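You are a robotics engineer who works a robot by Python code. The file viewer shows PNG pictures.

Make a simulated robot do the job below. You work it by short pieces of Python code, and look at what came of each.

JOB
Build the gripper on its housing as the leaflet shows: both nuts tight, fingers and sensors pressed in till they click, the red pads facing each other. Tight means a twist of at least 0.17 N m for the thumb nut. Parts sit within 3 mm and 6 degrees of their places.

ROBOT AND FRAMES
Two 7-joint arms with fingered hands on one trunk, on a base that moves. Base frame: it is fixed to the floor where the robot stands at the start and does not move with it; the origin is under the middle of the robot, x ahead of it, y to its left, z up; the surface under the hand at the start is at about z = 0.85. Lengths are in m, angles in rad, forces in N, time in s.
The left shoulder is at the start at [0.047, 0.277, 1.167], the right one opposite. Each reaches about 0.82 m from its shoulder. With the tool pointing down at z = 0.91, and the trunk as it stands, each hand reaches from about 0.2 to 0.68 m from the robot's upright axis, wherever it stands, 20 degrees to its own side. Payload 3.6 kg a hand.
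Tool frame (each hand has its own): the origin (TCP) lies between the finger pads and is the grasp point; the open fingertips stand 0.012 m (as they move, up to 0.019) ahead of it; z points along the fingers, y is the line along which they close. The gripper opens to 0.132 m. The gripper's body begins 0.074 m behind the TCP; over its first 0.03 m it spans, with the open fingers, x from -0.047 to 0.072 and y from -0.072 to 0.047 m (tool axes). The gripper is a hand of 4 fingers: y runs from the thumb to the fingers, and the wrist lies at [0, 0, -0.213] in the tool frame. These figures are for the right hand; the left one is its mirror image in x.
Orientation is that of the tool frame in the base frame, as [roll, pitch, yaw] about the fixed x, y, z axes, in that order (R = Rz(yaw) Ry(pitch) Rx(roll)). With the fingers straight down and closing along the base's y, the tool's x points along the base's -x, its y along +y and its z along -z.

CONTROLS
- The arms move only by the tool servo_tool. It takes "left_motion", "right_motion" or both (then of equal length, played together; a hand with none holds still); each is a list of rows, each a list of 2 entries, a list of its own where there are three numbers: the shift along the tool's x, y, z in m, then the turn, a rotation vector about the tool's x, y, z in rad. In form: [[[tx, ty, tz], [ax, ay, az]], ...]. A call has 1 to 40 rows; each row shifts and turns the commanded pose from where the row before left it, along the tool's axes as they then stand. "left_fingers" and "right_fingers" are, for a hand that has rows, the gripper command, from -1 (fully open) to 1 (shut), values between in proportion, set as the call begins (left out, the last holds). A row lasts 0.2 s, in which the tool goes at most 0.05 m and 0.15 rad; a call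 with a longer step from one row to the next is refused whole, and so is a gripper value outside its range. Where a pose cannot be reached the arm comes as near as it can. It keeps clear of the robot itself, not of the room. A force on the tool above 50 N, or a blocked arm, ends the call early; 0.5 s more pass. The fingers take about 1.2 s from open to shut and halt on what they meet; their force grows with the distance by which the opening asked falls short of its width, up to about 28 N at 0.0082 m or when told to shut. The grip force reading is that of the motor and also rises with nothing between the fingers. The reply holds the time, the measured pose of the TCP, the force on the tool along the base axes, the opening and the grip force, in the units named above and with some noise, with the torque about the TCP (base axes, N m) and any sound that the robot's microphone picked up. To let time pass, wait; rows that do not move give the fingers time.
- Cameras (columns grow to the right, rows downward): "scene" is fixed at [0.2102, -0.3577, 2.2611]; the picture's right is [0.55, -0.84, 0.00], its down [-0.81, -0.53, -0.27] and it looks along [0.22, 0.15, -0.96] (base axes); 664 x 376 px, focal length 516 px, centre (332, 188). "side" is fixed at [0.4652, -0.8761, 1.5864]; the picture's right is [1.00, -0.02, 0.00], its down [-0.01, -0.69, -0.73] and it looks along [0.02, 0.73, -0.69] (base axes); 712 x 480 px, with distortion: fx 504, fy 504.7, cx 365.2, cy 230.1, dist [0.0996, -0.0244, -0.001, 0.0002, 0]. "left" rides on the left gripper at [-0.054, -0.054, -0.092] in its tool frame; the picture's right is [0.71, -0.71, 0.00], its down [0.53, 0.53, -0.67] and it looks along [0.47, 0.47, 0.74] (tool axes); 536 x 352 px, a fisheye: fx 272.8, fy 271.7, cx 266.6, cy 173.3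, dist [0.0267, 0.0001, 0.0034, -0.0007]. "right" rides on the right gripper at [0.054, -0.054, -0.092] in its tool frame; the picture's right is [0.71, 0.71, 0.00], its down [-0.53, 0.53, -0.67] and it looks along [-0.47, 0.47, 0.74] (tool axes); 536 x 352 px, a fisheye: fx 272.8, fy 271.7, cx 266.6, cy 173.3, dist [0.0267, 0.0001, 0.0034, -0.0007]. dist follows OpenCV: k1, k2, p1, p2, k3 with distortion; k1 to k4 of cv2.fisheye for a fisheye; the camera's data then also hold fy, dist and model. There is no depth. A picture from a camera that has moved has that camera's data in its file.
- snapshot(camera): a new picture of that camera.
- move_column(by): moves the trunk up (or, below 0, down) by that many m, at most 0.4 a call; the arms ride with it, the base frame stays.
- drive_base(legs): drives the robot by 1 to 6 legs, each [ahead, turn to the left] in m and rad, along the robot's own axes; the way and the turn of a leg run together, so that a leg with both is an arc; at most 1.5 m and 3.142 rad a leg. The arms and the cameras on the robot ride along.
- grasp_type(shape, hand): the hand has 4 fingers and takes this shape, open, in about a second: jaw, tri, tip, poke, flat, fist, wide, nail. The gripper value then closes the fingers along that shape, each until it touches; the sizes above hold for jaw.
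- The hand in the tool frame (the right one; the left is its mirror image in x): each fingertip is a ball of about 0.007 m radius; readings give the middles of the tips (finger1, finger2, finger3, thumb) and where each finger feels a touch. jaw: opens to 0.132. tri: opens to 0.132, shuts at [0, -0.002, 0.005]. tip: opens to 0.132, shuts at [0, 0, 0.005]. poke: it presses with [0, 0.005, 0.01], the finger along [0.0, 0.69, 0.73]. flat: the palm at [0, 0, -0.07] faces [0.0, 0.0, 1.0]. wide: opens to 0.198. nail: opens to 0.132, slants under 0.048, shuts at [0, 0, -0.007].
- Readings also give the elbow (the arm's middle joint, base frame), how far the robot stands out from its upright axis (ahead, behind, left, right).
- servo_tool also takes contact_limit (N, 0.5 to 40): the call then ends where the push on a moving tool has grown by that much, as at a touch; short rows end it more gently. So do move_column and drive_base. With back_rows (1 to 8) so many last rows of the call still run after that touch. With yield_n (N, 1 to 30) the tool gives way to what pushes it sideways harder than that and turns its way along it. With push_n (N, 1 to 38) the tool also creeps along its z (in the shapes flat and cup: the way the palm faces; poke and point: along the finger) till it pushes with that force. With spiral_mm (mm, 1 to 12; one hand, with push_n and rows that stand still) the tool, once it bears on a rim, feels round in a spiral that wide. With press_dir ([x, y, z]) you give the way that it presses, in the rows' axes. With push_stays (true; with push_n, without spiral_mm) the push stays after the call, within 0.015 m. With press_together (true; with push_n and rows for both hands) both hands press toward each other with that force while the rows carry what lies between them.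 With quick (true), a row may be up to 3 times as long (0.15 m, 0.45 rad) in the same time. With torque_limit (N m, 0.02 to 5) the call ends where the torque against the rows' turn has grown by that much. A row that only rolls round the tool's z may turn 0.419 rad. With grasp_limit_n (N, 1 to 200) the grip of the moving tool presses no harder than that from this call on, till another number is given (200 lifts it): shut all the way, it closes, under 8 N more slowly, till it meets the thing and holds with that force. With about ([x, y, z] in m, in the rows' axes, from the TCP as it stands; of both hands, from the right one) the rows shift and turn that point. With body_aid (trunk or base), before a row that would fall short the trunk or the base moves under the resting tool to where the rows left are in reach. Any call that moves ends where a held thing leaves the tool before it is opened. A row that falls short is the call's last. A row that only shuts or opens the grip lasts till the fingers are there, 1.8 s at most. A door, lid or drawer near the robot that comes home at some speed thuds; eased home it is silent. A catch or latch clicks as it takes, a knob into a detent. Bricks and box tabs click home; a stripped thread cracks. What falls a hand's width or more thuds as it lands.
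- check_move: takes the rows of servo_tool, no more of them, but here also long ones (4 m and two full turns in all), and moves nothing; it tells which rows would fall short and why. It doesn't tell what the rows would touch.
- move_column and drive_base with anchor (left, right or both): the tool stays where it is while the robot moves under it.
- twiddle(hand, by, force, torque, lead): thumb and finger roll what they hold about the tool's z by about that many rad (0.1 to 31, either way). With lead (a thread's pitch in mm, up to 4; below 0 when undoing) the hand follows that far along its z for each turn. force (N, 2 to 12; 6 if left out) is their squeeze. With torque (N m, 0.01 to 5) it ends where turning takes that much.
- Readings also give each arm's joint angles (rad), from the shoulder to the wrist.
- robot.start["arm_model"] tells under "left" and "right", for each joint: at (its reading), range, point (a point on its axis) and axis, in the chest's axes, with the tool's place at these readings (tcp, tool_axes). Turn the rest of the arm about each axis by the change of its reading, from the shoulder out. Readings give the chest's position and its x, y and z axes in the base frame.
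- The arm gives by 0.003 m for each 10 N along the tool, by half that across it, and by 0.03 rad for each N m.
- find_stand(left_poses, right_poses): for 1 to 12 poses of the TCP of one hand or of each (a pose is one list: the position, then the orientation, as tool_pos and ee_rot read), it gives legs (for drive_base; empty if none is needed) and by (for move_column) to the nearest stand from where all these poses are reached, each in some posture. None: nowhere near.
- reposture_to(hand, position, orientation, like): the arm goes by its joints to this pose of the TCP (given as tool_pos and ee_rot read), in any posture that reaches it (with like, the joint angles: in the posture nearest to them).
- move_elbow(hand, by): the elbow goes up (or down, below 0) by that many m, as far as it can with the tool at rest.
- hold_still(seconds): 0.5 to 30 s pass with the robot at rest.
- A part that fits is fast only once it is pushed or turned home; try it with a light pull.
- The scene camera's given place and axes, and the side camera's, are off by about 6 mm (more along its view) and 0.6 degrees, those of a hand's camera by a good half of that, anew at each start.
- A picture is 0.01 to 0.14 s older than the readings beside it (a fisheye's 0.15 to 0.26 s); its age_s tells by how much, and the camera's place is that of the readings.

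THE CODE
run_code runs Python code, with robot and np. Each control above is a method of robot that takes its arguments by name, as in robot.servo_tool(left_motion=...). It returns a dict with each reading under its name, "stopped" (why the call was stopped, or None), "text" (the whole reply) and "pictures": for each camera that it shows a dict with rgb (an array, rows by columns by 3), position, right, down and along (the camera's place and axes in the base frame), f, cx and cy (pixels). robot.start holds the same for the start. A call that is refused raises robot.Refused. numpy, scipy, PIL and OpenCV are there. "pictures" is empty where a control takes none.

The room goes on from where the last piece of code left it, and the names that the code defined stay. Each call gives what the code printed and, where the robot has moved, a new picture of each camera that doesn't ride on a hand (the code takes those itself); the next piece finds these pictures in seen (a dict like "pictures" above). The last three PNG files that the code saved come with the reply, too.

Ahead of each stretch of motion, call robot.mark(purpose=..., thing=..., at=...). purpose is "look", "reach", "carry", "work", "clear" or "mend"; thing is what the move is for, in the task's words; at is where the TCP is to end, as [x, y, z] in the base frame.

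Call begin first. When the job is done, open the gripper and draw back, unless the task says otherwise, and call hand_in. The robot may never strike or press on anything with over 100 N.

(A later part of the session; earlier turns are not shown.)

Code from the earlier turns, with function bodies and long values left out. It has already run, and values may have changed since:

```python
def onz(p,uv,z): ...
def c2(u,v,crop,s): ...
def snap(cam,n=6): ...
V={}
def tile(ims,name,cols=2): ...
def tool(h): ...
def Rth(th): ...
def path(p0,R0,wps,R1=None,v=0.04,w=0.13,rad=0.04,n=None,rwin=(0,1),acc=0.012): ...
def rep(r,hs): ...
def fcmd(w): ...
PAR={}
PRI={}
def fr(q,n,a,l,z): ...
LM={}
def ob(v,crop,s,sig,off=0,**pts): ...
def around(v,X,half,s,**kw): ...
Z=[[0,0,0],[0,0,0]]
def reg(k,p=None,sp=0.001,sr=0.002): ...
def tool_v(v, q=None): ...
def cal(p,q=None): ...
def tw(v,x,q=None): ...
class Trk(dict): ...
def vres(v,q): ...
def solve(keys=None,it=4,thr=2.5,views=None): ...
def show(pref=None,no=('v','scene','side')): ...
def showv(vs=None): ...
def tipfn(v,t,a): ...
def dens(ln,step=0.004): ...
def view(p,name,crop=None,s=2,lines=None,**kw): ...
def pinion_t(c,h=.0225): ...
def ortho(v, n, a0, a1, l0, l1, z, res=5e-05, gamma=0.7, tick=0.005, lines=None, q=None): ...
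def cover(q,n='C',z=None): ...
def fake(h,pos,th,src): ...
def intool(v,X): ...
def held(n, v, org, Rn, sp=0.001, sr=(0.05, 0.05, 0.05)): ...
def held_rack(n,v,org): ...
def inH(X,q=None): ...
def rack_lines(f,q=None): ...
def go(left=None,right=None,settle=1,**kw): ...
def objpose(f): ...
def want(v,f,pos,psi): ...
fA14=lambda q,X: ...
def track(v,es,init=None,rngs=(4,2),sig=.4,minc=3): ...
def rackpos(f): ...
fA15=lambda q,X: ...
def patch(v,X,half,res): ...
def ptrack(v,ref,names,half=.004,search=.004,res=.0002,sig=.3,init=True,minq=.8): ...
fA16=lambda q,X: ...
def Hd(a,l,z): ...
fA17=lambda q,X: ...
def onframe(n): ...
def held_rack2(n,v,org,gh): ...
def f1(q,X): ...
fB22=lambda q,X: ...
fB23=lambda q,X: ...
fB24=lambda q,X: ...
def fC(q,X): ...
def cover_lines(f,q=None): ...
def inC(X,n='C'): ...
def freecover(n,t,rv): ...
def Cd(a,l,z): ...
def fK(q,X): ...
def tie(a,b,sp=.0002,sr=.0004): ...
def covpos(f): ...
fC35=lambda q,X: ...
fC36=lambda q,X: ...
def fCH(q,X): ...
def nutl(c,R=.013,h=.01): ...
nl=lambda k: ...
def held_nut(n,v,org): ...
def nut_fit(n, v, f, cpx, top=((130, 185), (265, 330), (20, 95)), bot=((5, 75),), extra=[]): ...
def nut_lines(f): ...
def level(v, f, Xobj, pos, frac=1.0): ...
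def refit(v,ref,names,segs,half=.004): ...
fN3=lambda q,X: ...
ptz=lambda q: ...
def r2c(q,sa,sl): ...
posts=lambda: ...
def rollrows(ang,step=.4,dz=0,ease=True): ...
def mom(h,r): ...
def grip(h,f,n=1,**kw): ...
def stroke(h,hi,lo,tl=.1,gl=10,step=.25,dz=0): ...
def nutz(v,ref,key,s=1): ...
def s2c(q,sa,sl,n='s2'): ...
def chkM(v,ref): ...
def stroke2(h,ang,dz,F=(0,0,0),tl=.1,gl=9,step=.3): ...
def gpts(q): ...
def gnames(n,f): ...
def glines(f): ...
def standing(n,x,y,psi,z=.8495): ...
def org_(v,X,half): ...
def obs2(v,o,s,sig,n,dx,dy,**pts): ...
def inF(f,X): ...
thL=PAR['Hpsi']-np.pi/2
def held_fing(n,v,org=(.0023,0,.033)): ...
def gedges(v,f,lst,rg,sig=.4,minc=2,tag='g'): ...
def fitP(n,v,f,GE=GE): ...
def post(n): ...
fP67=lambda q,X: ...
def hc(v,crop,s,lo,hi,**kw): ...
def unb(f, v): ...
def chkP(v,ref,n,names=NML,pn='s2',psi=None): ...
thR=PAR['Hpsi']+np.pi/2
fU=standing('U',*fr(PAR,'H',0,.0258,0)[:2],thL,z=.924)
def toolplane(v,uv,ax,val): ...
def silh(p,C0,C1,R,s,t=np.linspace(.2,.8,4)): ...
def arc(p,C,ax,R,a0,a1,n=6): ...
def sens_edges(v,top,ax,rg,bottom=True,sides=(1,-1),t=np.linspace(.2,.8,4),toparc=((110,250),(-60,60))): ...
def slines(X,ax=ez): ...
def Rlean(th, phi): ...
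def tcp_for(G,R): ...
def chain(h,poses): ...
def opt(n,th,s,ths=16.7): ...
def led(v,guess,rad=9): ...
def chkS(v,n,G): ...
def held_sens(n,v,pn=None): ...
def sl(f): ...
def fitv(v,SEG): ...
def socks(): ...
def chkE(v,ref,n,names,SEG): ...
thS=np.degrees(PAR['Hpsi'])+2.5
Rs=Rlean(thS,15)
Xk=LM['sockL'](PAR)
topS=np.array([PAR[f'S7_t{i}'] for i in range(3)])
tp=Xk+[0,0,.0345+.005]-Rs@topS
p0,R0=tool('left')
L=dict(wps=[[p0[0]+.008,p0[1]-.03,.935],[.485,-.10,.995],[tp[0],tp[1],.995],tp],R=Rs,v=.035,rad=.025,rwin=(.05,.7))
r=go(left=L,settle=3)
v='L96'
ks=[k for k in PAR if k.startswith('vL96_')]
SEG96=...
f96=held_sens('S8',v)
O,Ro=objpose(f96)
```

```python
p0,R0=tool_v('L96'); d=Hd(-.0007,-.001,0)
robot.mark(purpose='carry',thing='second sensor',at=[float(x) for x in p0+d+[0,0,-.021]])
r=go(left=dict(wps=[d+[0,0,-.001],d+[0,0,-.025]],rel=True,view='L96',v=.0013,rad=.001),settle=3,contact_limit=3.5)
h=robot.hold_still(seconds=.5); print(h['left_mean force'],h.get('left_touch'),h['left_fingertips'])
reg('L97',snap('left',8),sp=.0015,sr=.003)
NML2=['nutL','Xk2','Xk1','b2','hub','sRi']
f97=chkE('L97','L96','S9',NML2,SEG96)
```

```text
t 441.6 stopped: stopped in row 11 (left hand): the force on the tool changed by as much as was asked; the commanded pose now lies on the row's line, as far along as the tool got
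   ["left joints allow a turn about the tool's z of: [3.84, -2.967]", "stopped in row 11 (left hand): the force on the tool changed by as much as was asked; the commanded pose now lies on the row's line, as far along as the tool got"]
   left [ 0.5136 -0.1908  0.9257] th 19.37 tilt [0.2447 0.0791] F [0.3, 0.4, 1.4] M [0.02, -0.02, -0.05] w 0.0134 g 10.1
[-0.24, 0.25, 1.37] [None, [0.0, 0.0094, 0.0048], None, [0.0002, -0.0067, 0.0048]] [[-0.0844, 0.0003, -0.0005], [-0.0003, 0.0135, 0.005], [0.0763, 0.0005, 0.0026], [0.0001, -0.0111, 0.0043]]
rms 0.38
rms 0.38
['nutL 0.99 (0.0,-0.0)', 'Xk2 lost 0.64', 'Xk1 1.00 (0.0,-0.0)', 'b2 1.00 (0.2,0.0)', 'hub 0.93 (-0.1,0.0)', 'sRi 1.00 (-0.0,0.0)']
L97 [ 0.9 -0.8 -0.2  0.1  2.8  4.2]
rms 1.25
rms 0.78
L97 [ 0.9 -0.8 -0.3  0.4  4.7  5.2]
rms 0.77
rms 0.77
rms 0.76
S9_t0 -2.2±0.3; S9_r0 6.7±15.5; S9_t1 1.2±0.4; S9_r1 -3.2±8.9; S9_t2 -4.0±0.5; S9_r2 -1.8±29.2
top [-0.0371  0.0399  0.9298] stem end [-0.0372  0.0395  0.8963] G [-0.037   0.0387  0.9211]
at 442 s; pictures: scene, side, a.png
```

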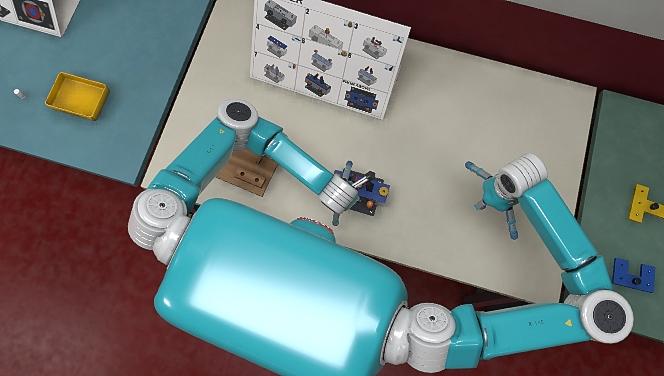

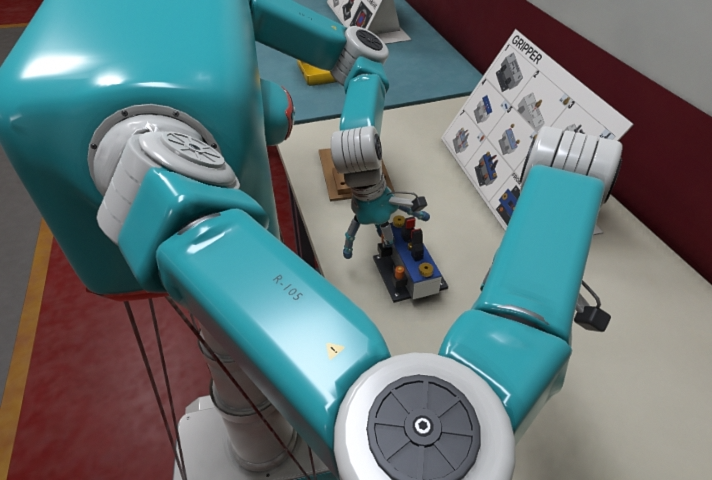

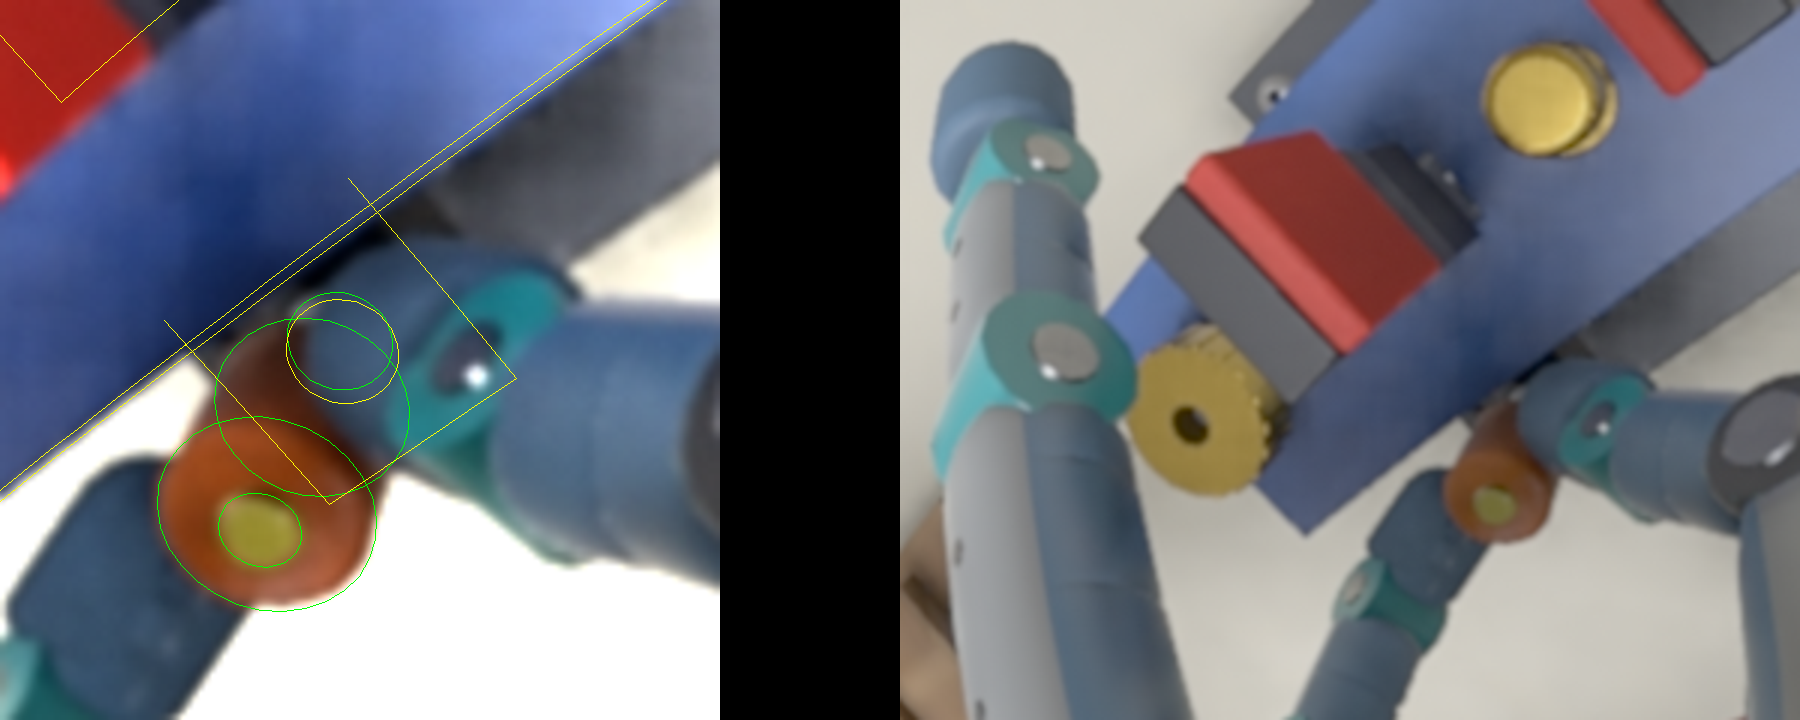

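```python
reg('D97',snap('side',16)); reg('R97',snap('right',16))
tile([around('D97',Xk+[0,0,.008],16,22,gamma=.6,grid=5),around('R97',Xk+[0,0,.008],16,22,gamma=.6,grid=5),hc('L97',(245,115,285,155),17,0,70,grid=5),hc('L96',(245,115,285,155),17,0,70,grid=5)],'a.png',2)
```

```text
at 442 s; pictures: a.png
```

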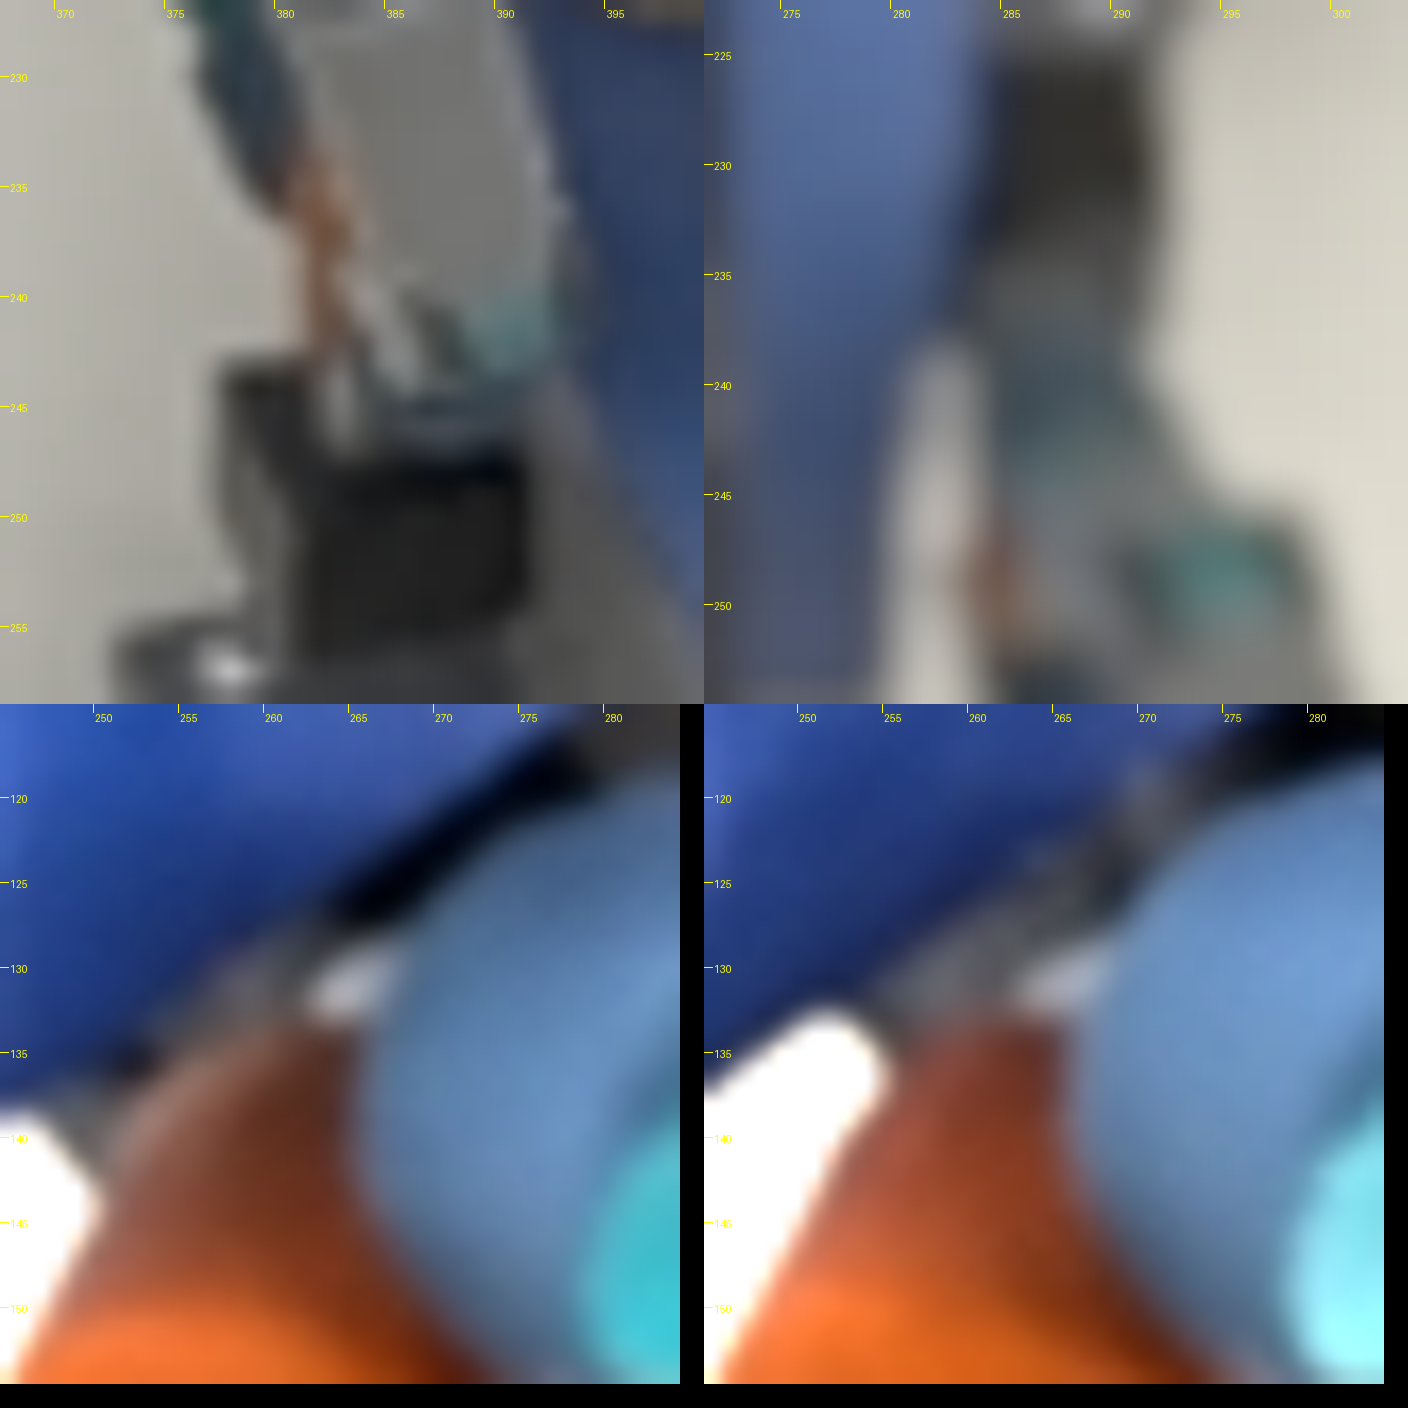

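```python
p0,R0=tool_v('L97'); d=Hd(-.0002,.0009,0)
r=go(left=dict(wps=[[0,0,.001],d+[0,0,.001],d+[0,0,-.017]],rel=True,view='L97',v=.0012,rad=.0005),settle=3,contact_limit=4.5)
h=robot.hold_still(seconds=.5); print(h['left_mean force'],h.get('left_touch'),h['left_fingertips'])
reg('L98',snap('left',8),sp=.0015,sr=.003)
NML2=['nutL','Xk1','b2','hub','sRi']; SEG98=[s for s in SEG96 if s[0]!='Xk2']
f98=chkE('L98','L97','S10',NML2,SEG98)
```

```text
t 446.6 stopped: stopped in row 20 (left hand): the force on the tool changed by as much as was asked; the commanded pose now lies on the row's line, as far along as the tool got
   ["left joints allow a turn about the tool's z of: [3.84, -2.967]", 'heard: snap', "stopped in row 20 (left hand): the force on the tool changed by as much as was asked; the commanded pose now lies on the row's line, as far along as the tool got"]
   left [ 0.5133 -0.1903  0.9118] th 19.42 tilt [0.2437 0.0814] F [0.7, 2.2, 3.7] M [0.04, 0.0, 0.01] w 0.0139 g 10.2
[-0.08, 1.26, 2.79] [None, [0.0002, 0.0073, 0.0039], None, [0.0007, -0.0087, 0.0039]] [[-0.0844, 0.0003, -0.0005], [0.0003, 0.0114, 0.0046], [0.0756, 0.0, 0.0044], [0.0001, -0.0111, 0.0043]]
rms 0.35
rms 0.27
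['nutL lost 0.67', 'Xk1 1.00 (0.0,0.1)', 'b2 1.00 (0.1,-0.0)', 'hub 0.94 (0.0,0.1)', 'sRi 1.00 (0.0,0.0)']
L98 [ 0.1 -0.3 -0.8  0.1  1.6  3.9]
rms 0.71
rms 0.46
L98 [ 0.1 -0.3 -0.9  0.1  3.   4.8]
rms 0.45
rms 0.93
rms 0.61
S10_t0 -2.2±0.3; S10_r0 -43.4±14.5; S10_t1 0.7±0.4; S10_r1 -8.3±8.6; S10_t2 -3.9±0.5; S10_r2 11.6±29.2
top [-0.0379  0.0407  0.9153] stem end [-0.0379  0.0421  0.8818] G [-0.0378  0.04    0.9066]
at 447 s; pictures: scene, side, a.png
```

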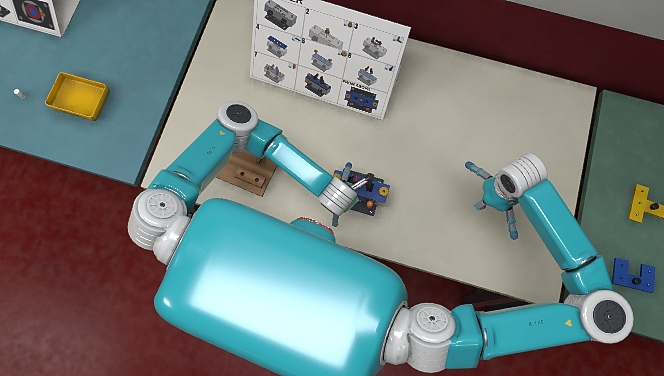

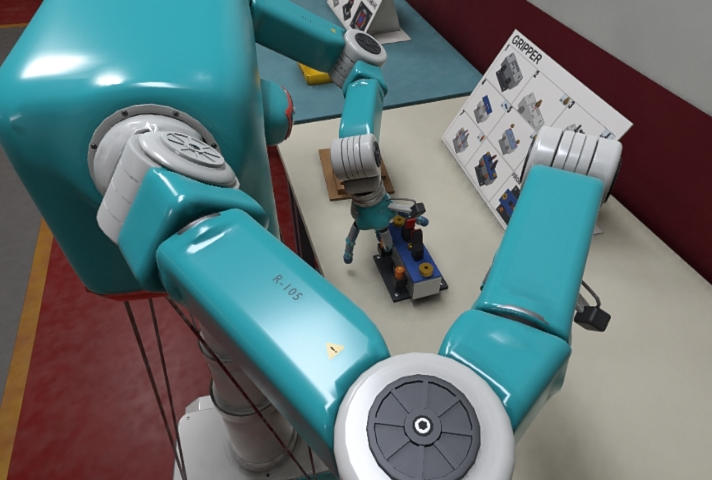

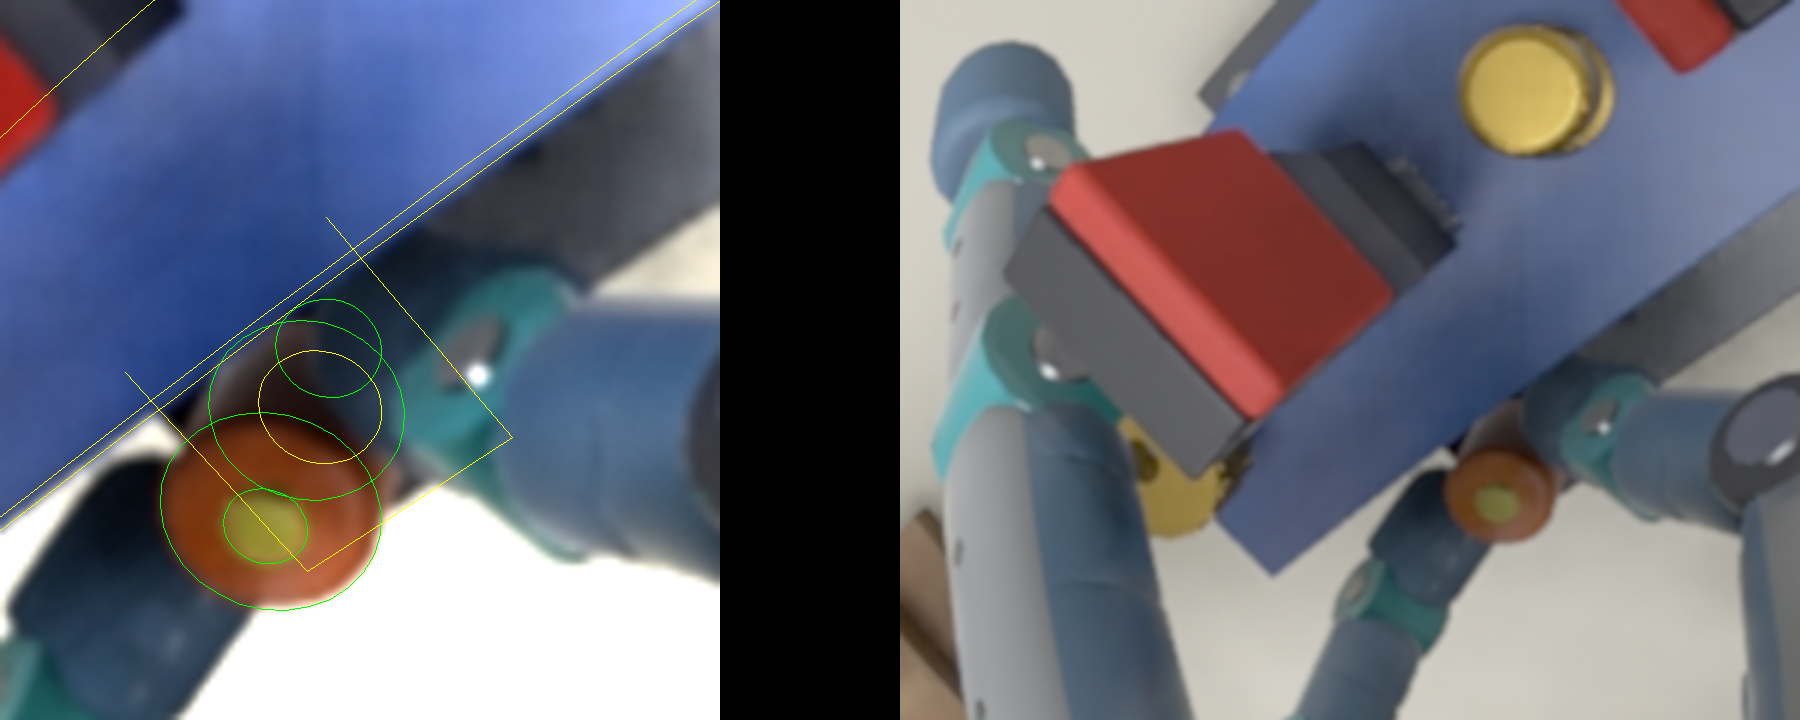

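```python
p0,R0=tool('left'); d=R0.T@np.array([0,0,.0007])
robot.mark(purpose='work',thing='second sensor',at=[float(x) for x in p0+[0,0,.001]])
r=robot.servo_tool(left_motion=[[d.tolist(),[0,0,0]]]*5+[Z]*4); rep(r,['left']); print(r.get('left_mean force'),r.get('left_touch'))
reg('L99',snap('left',8),sp=.0015,sr=.003)
f99=chkE('L99','L98','S11',['Xk1','b2','hub','sRi'],SEG98)
```

```text
t 448.9 stopped: None
   ["left joints allow a turn about the tool's z of: [3.84, -2.967]"]
   left [ 0.5132 -0.1894  0.9121] th 19.46 tilt [0.2422 0.0814] F [-0.8, 0.6, -6.0] M [-0.01, 0.03, 0.01] w 0.0136 g 10.4
[-0.56, -0.1, -5.16] [None, [0.0002, 0.0089, 0.0055], None, [-0.0001, -0.0075, 0.005]]
rms 0.29
rms 0.24
['Xk1 1.00 (0.1,-0.0)', 'b2 1.00 (0.1,0.0)', 'hub 0.98 (0.0,-0.0)', 'sRi 1.00 (0.0,0.0)']
L99 [ 0.4 -0.9  0.4  0.2  1.8  3. ]
rms 0.72
rms 0.48
L99 [ 0.4 -0.9  0.4  0.3  3.4  3.7]
rms 0.47
rms 0.87
rms 0.68
S11_t0 -1.9±0.3; S11_r0 -36.9±14.5; S11_t1 0.4±0.4; S11_r1 4.2±8.4; S11_t2 -2.8±0.5; S11_r2 9.9±29.1
top [-0.0377  0.0406  0.9156] stem end [-0.0381  0.0418  0.8822] G [-0.0377  0.0402  0.9081]
at 449 s; pictures: scene, side, a.png
```

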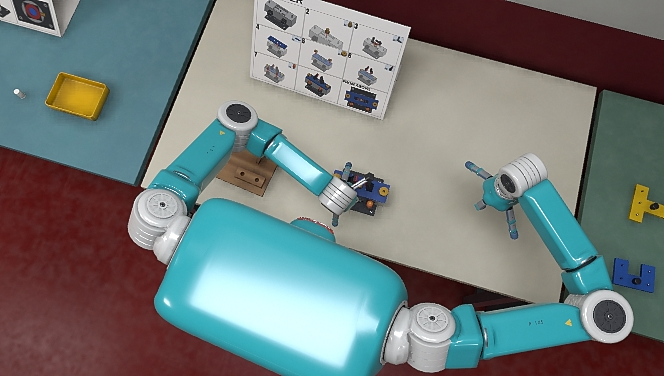

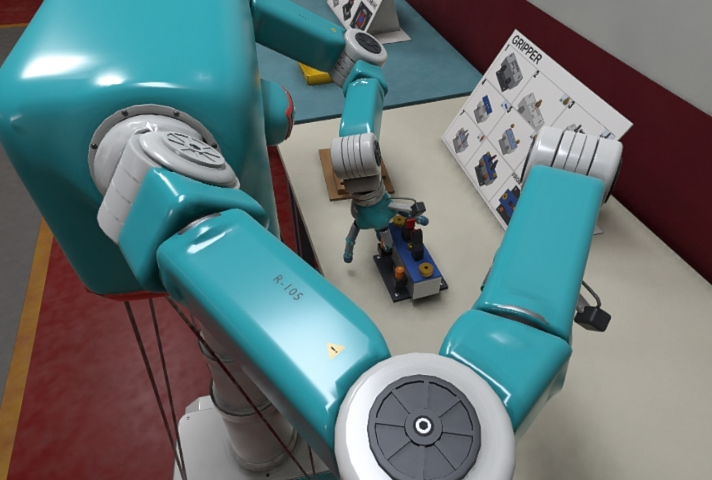

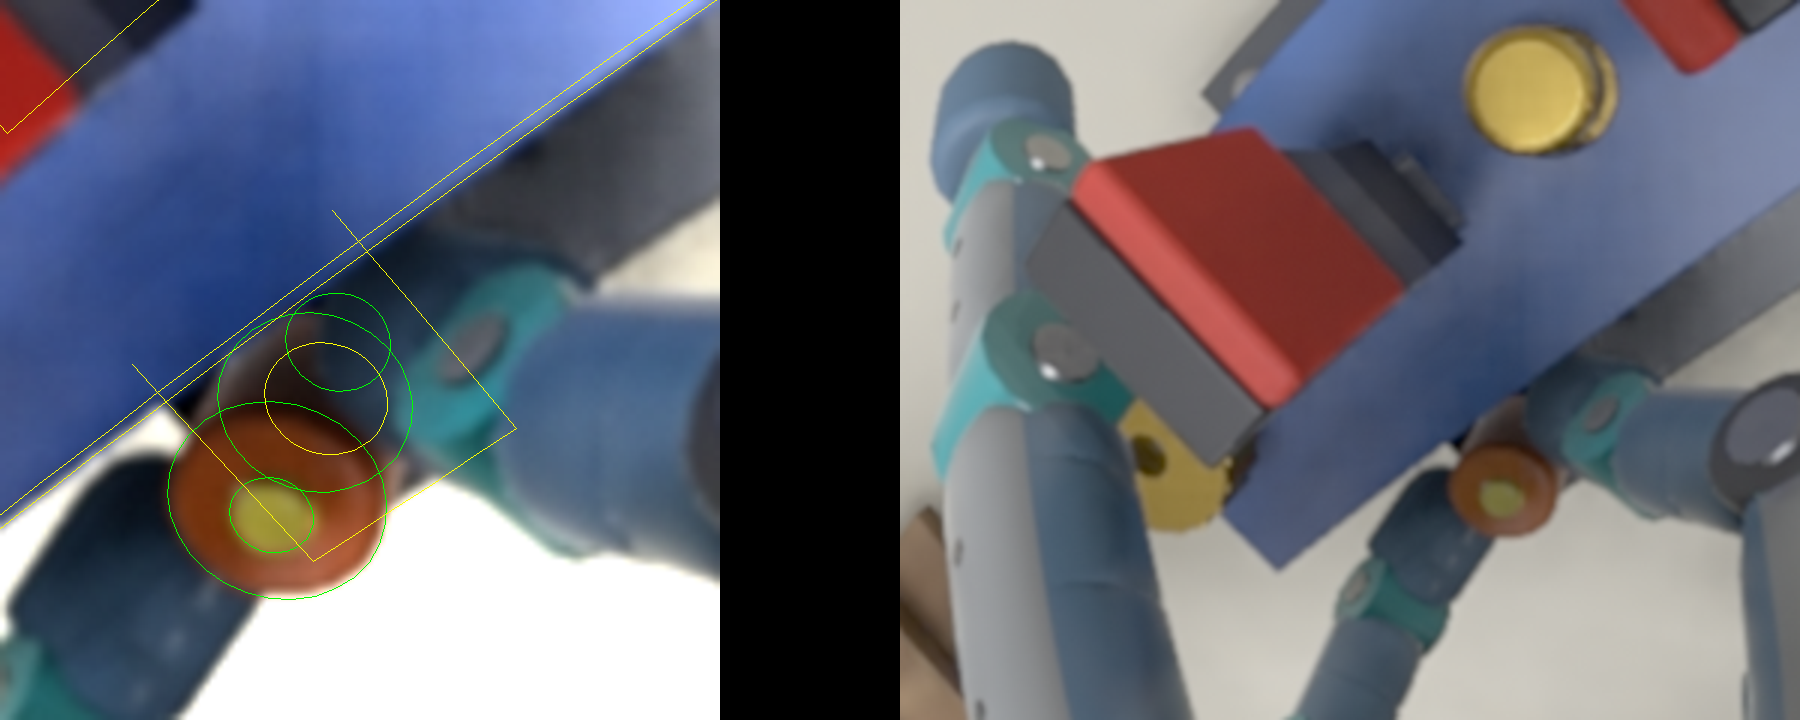

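```python
p0,R0=tool('left')
robot.mark(purpose='clear',thing='second sensor',at=[float(p0[0]),float(p0[1]),1.03])
grip('left',fcmd(.025),1)
r=go(left=dict(wps=[[-.001,0,.07],[.012,-.02,.118]],rel=True,v=.022,rad=.015),settle=3)
reg('L100',snap('left',8),sp=.0015,sr=.003); reg('R100',snap('right',8),sp=.0015,sr=.003); reg('D100',snap('side',8))
v='L100'
view(cal(V[v]),'a.png',(120,0,420,200),4.5,gamma=.6,grid=10)
tile([around('D100',fr(PAR,'H',0,0,.92),53,7,gamma=.6),around('R100',fr(PAR,'H',0,0,.93),45,8,gamma=.6)],'b.png',2)
```

```text
t 450.6 stopped: None
   ["left joints allow a turn about the tool's z of: [3.84, -2.967]"]
   left [ 0.5141 -0.1904  0.9116] th 19.42 tilt [0.2423 0.0787] F [-0.5, 0.0, -0.2] M [0.02, 0.0, -0.02] w 0.0256 g 0.1
   tips [[-0.0918, -0.0002, -0.0051], [0.0001, 0.0192, 0.0053], [0.091, 0.0003, -0.0051], [0.0003, -0.0187, 0.0053]] {}
t 453.0 stopped: None
   ["left joints allow a turn about the tool's z of: [3.665, -2.618]"]
   left [ 0.5256 -0.2107  1.0339] th 19.49 tilt [0.2432 0.0808] F [0.6, -0.2, 0.2] M [-0.01, -0.01, -0.01] w 0.0263 g 0.2
at 453 s; pictures: scene, side, a.png, b.png
```

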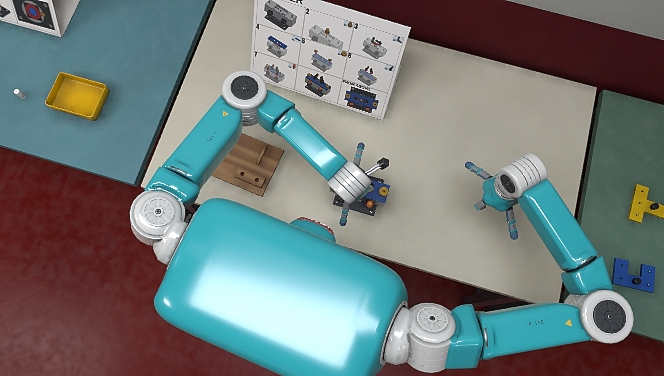

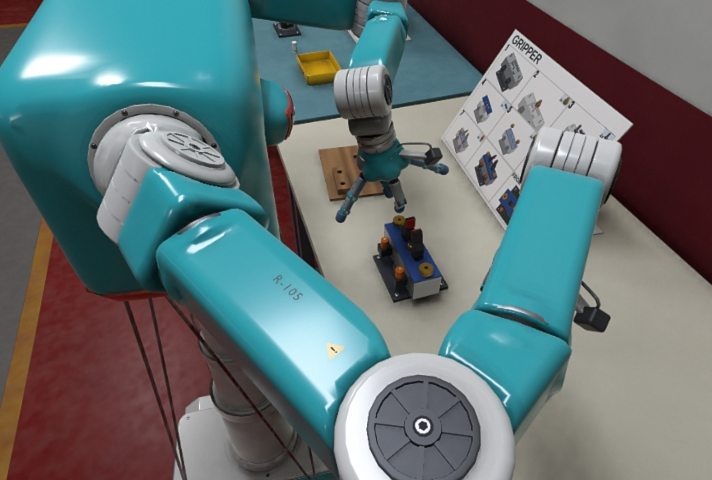

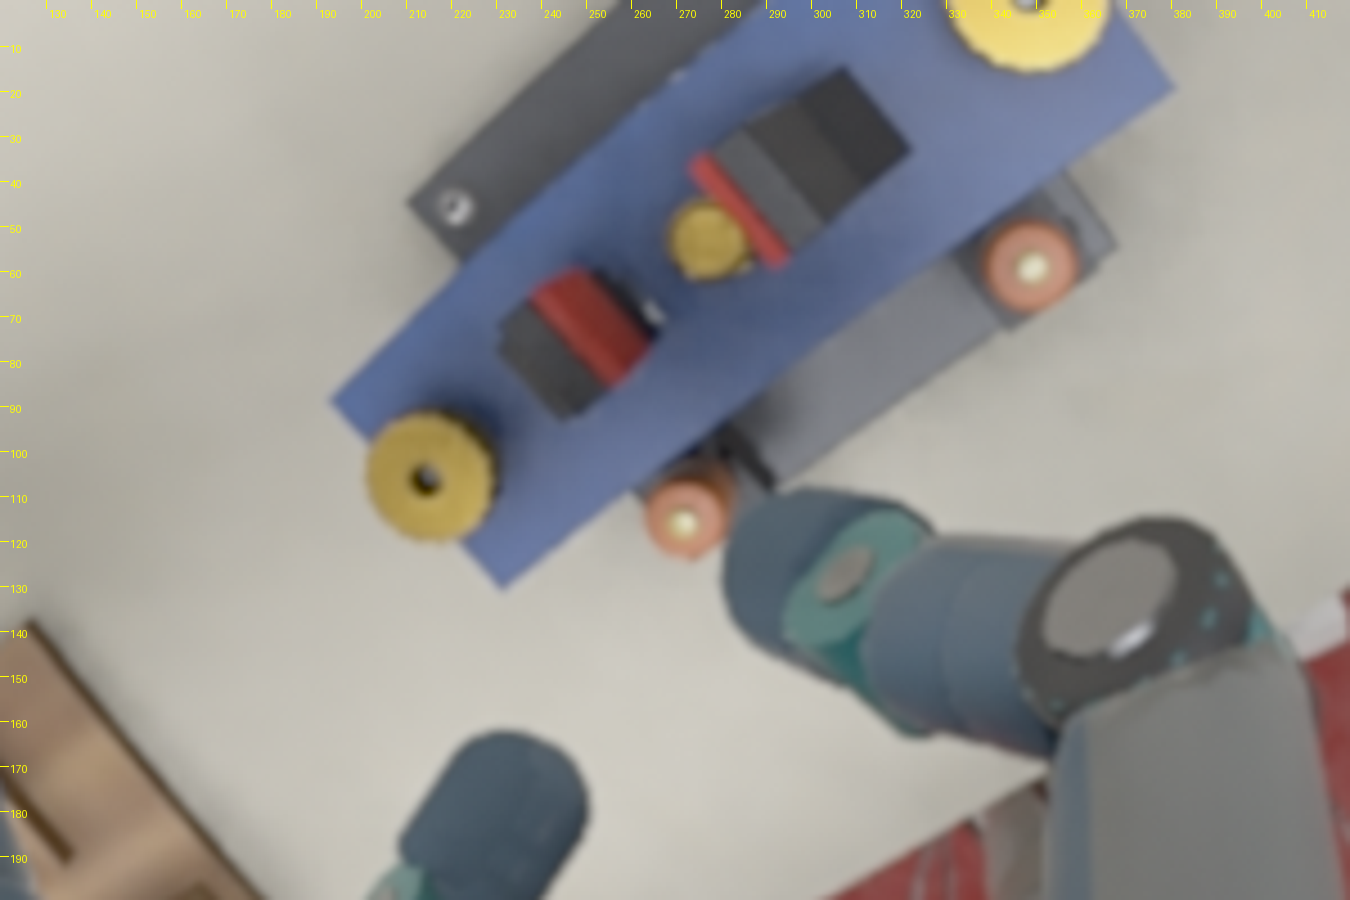

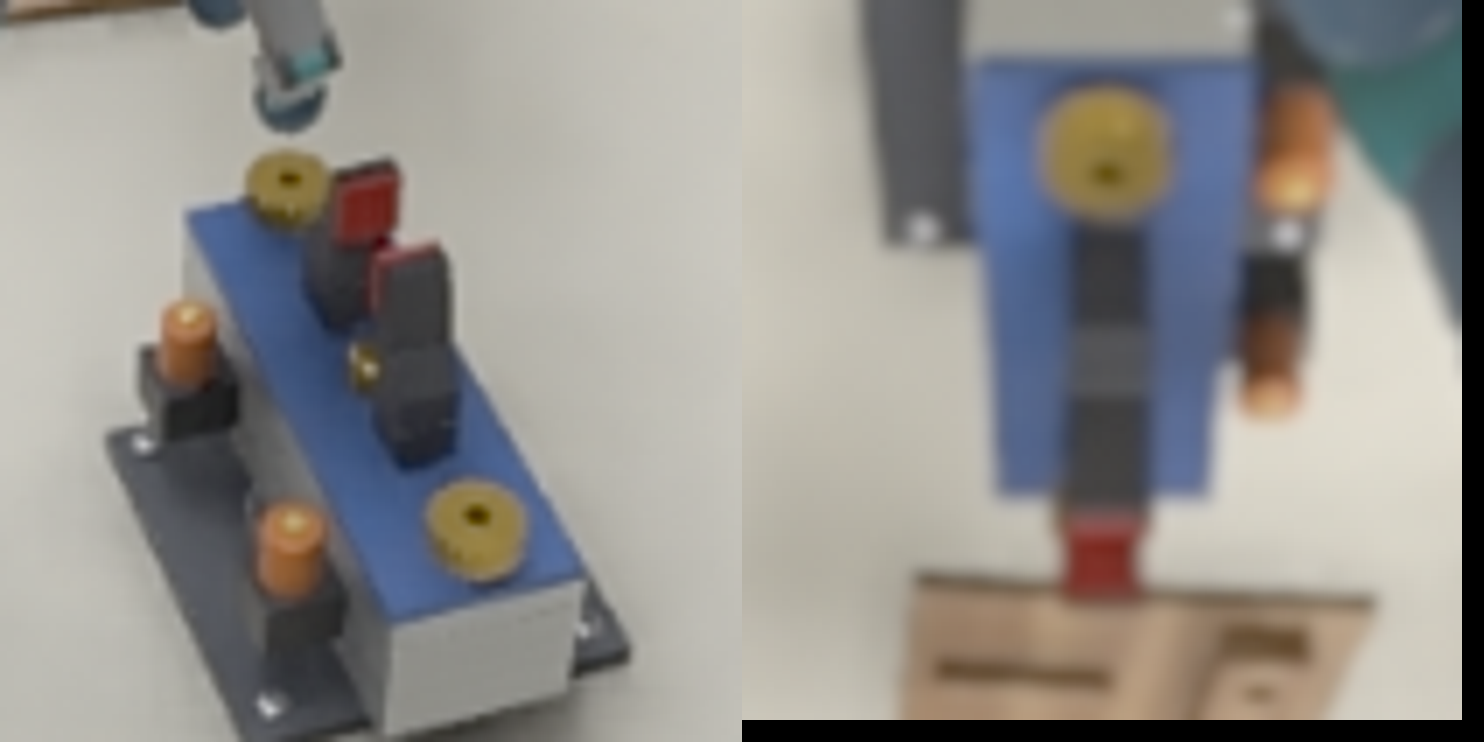

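```python
v='L100'
ob(v,(120,0),4.5,.4,nutL=(426,480),Xk2=(328,401),Xk1=(502,592),Xk4=(1179,88),b2=(404,203),b4=(1119,245),hub=(708,241),sRi=(1010,332))
fW=standing('W',*fr(PAR,'H',0,-.0265,0)[:2],thR,z=.923); PRI['Wz']=(.923,.001)
fY=standing('Y',*fr(PAR,'H',0,.0261,0)[:2],thL,z=.923); PRI['Yz']=(.923,.001)
obs2(v,(120,0),4.5,.5,'W',0,0,B1r=(843,64),B1l=(914,150),B2r=(793,99),B2l=(869,188),B3r=(741,128),B3l=(825,222),P3r=(686,167),P3l=(775,271))
obs2(v,(120,0),4.5,.6,'Y',0,0,Pbl=(578,266),Pbr=(653,342),P3l=(545,279),P3r=(627,372),B3l=(501,332),B3r=(577,417))
solve(keys=[k for k in PAR if k.startswith(('vL100_','W','Y'))],views=[v]); showv([v])
for n,f,t in(('right',fW,thR),('left',fY,thL)): print(n,inH(f(PAR,[0,0,0])),np.degrees(PAR[('W' if n=='right' else 'Y')+'psi']-t))
for uv in((1032,268),(684,523)): print('sensor',inH(onz(cal(V[v]),np.array(c2(*uv,(120,0),4.5)),.916)))
view(cal(V[v]),'a.png',(170,0,400,150),5.5,gamma=.6,lines=glines(fW)+glines(fY)+socks())
tile([view(V['S0'],None,None,1.5),view(snap('scene',4),None,None,1.5)],'b.png',1)
```

```text
outlier L100 Xk4 [-1.2 -0.2]
rms 1.15
L100 [-0.  -0.8 -0.1  1.2  1.3  0.2]
right [-0.0003 -0.0277  0.924 ] 0.18596964027614307
left [0.0004 0.0259 0.9232] 1.8291686044224527
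sensor [-0.0379 -0.0396  0.916 ]
sensor [-0.0379  0.0404  0.916 ]
at 453 s; pictures: a.png, b.png
```

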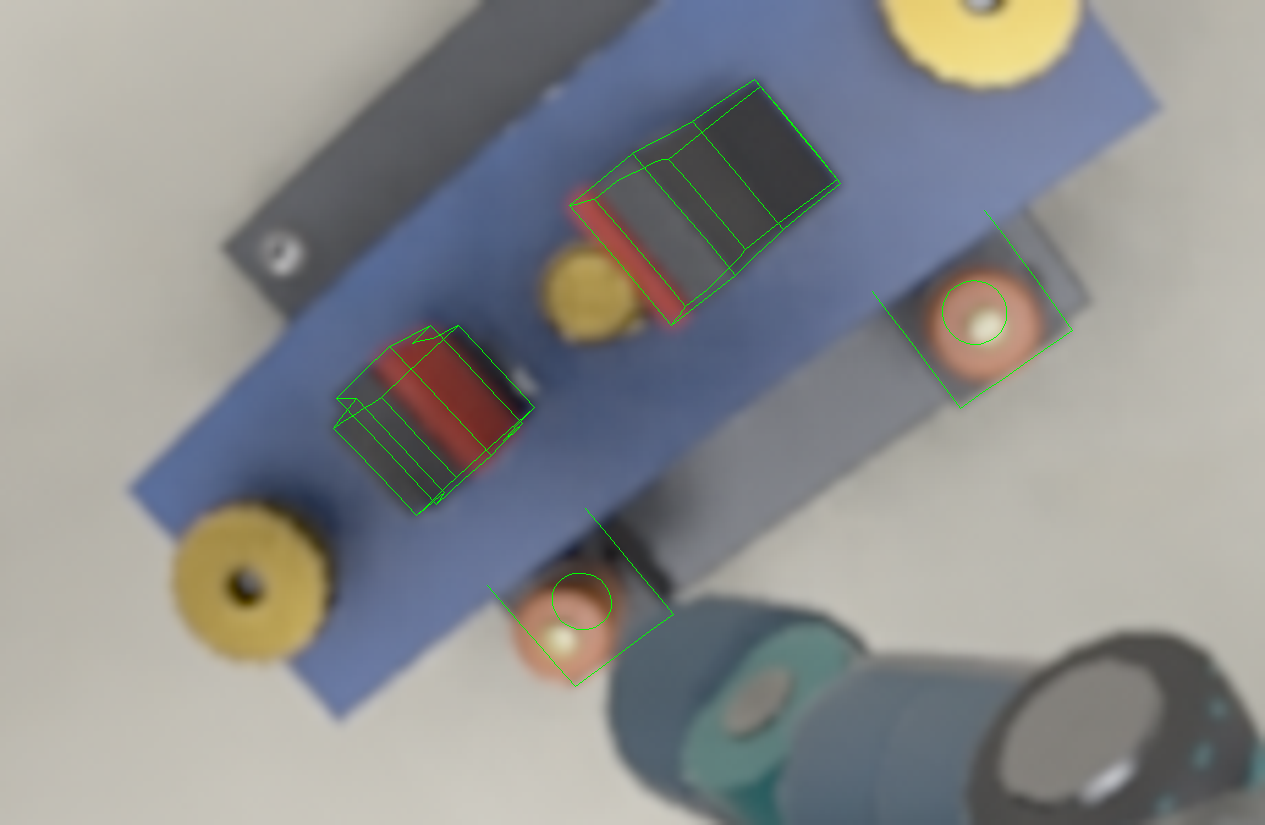

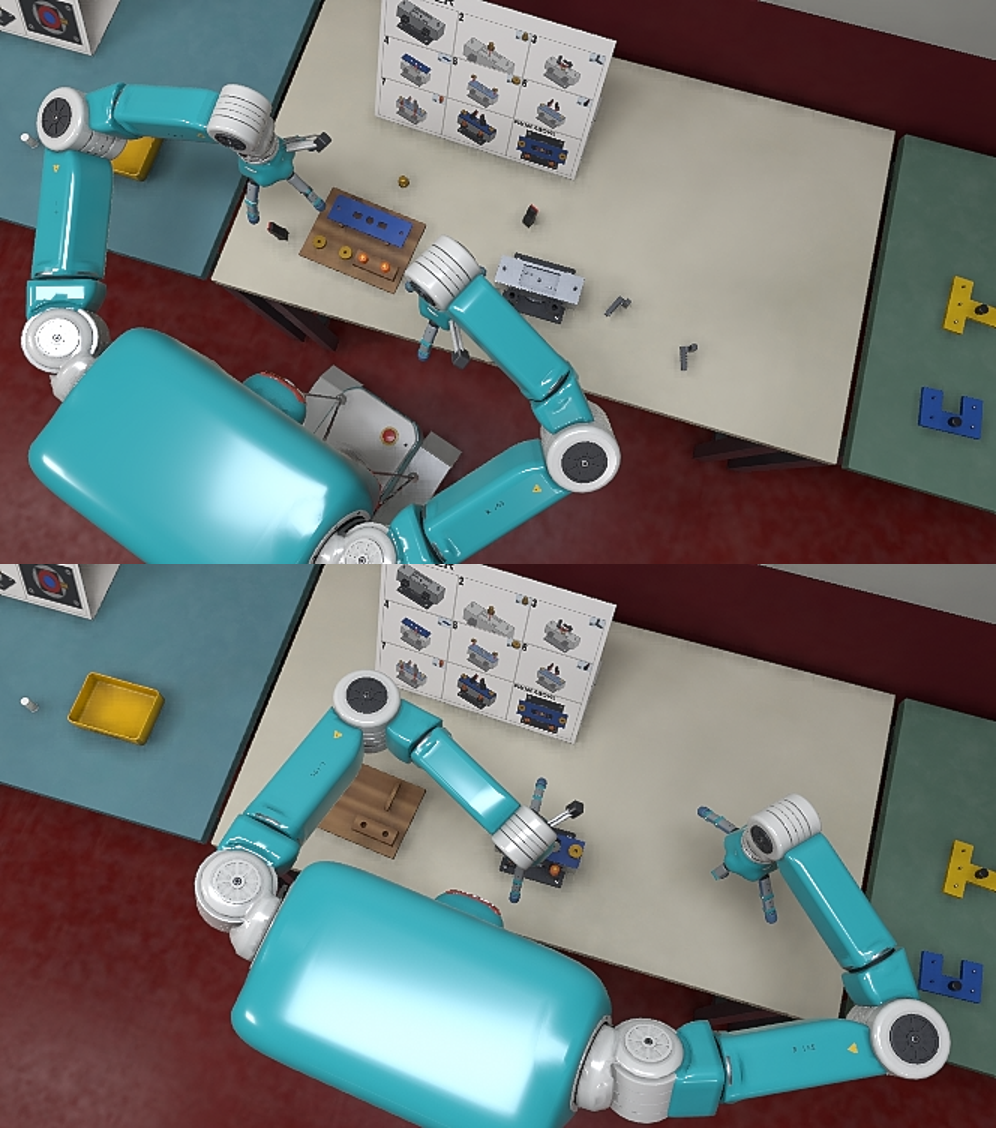

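```python
print(tool('left'))
print(tool('right'))
r = go(left=dict(wps=[[0.53,-0.17,1.06],[0.54,-0.03,1.07]],R=Rth(np.radians(20)),f=-1),check=True)
print(r if not isinstance(r,dict) else r.get('text'))
```

```text
(array([ 0.5256, -0.2107,  1.0339]), array([[-0.9108, -0.3337,  0.2432],
       [-0.3238,  0.9427,  0.0808],
       [-0.2563, -0.0051, -0.9666]]))
(array([ 0.6514, -0.5112,  1.0953]), array([[-0.4702, -0.8826, -0.0001],
       [-0.8826,  0.4702,  0.002 ],
       [-0.0017,  0.0011, -1.    ]]))
every row is in reach
left fingertips at the last pose, as now bent (base frame): [[0.631, 0.001, 1.079], [0.534, -0.014, 1.064], [0.45, -0.064, 1.078], [0.547, -0.049, 1.064]]
at 453 s; pictures: scene, side
```

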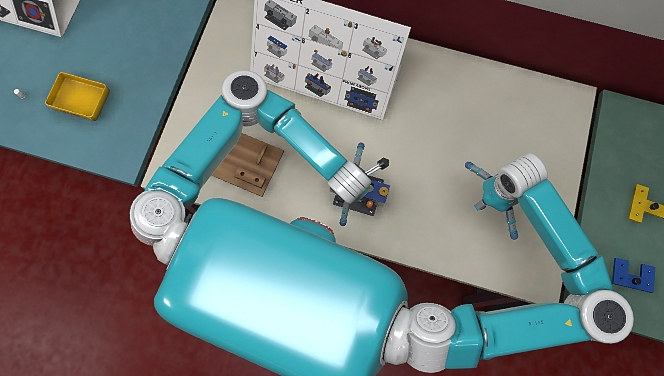

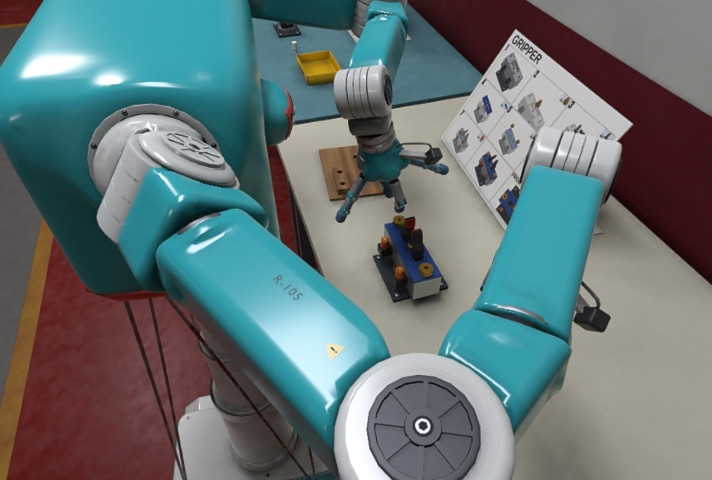

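```python
robot.mark(purpose='clear',thing='the built gripper',at=[0.54,-0.03,1.07])
pl,Rl=tool('left')
rows=path(pl,Rl,[[0.53,-0.17,1.06],[0.54,-0.03,1.07]],Rth(np.radians(20)))+[Z]
r=robot.servo_tool(left_motion=rows,right_motion=[Z]*len(rows),left_fingers=-1.0,right_fingers=-1.0)
rep(r,['left','right'])
from PIL import Image
s=robot.snapshot(camera='side')['pictures']['side']['rgb']
c=robot.snapshot(camera='scene')['pictures']['scene']['rgb']
a=Image.fromarray(s[195:325,345:475]).resize((650,650),Image.LANCZOS)
b=Image.fromarray(c[150:240,318:408]).resize((650,650),Image.LANCZOS)
im=Image.new('RGB',(1300,650)); im.paste(a,(0,0)); im.paste(b,(650,0)); im.save('final.png')
```

```text
t 454.9 stopped: None
   ["left joints allow a turn about the tool's z of: [2.967, -2.967]", "right joints allow a turn about the tool's z of: [4.538, -1.396]"]
   left [ 0.5394 -0.0309  1.0697] th 19.77 tilt [ 0.0008 -0.0014] F [0.5, -0.3, -1.0] M [0.0, -0.03, -0.02] w 0.1318 g 0.1
   right [ 0.6516 -0.5112  1.0953] th 61.94 tilt [-0.0002  0.002 ] F [-0.2, -1.1, -0.2] M [-0.01, 0.03, -0.03] w 0.131 g 0.0
at 455 s; pictures: scene, side, final.png
```

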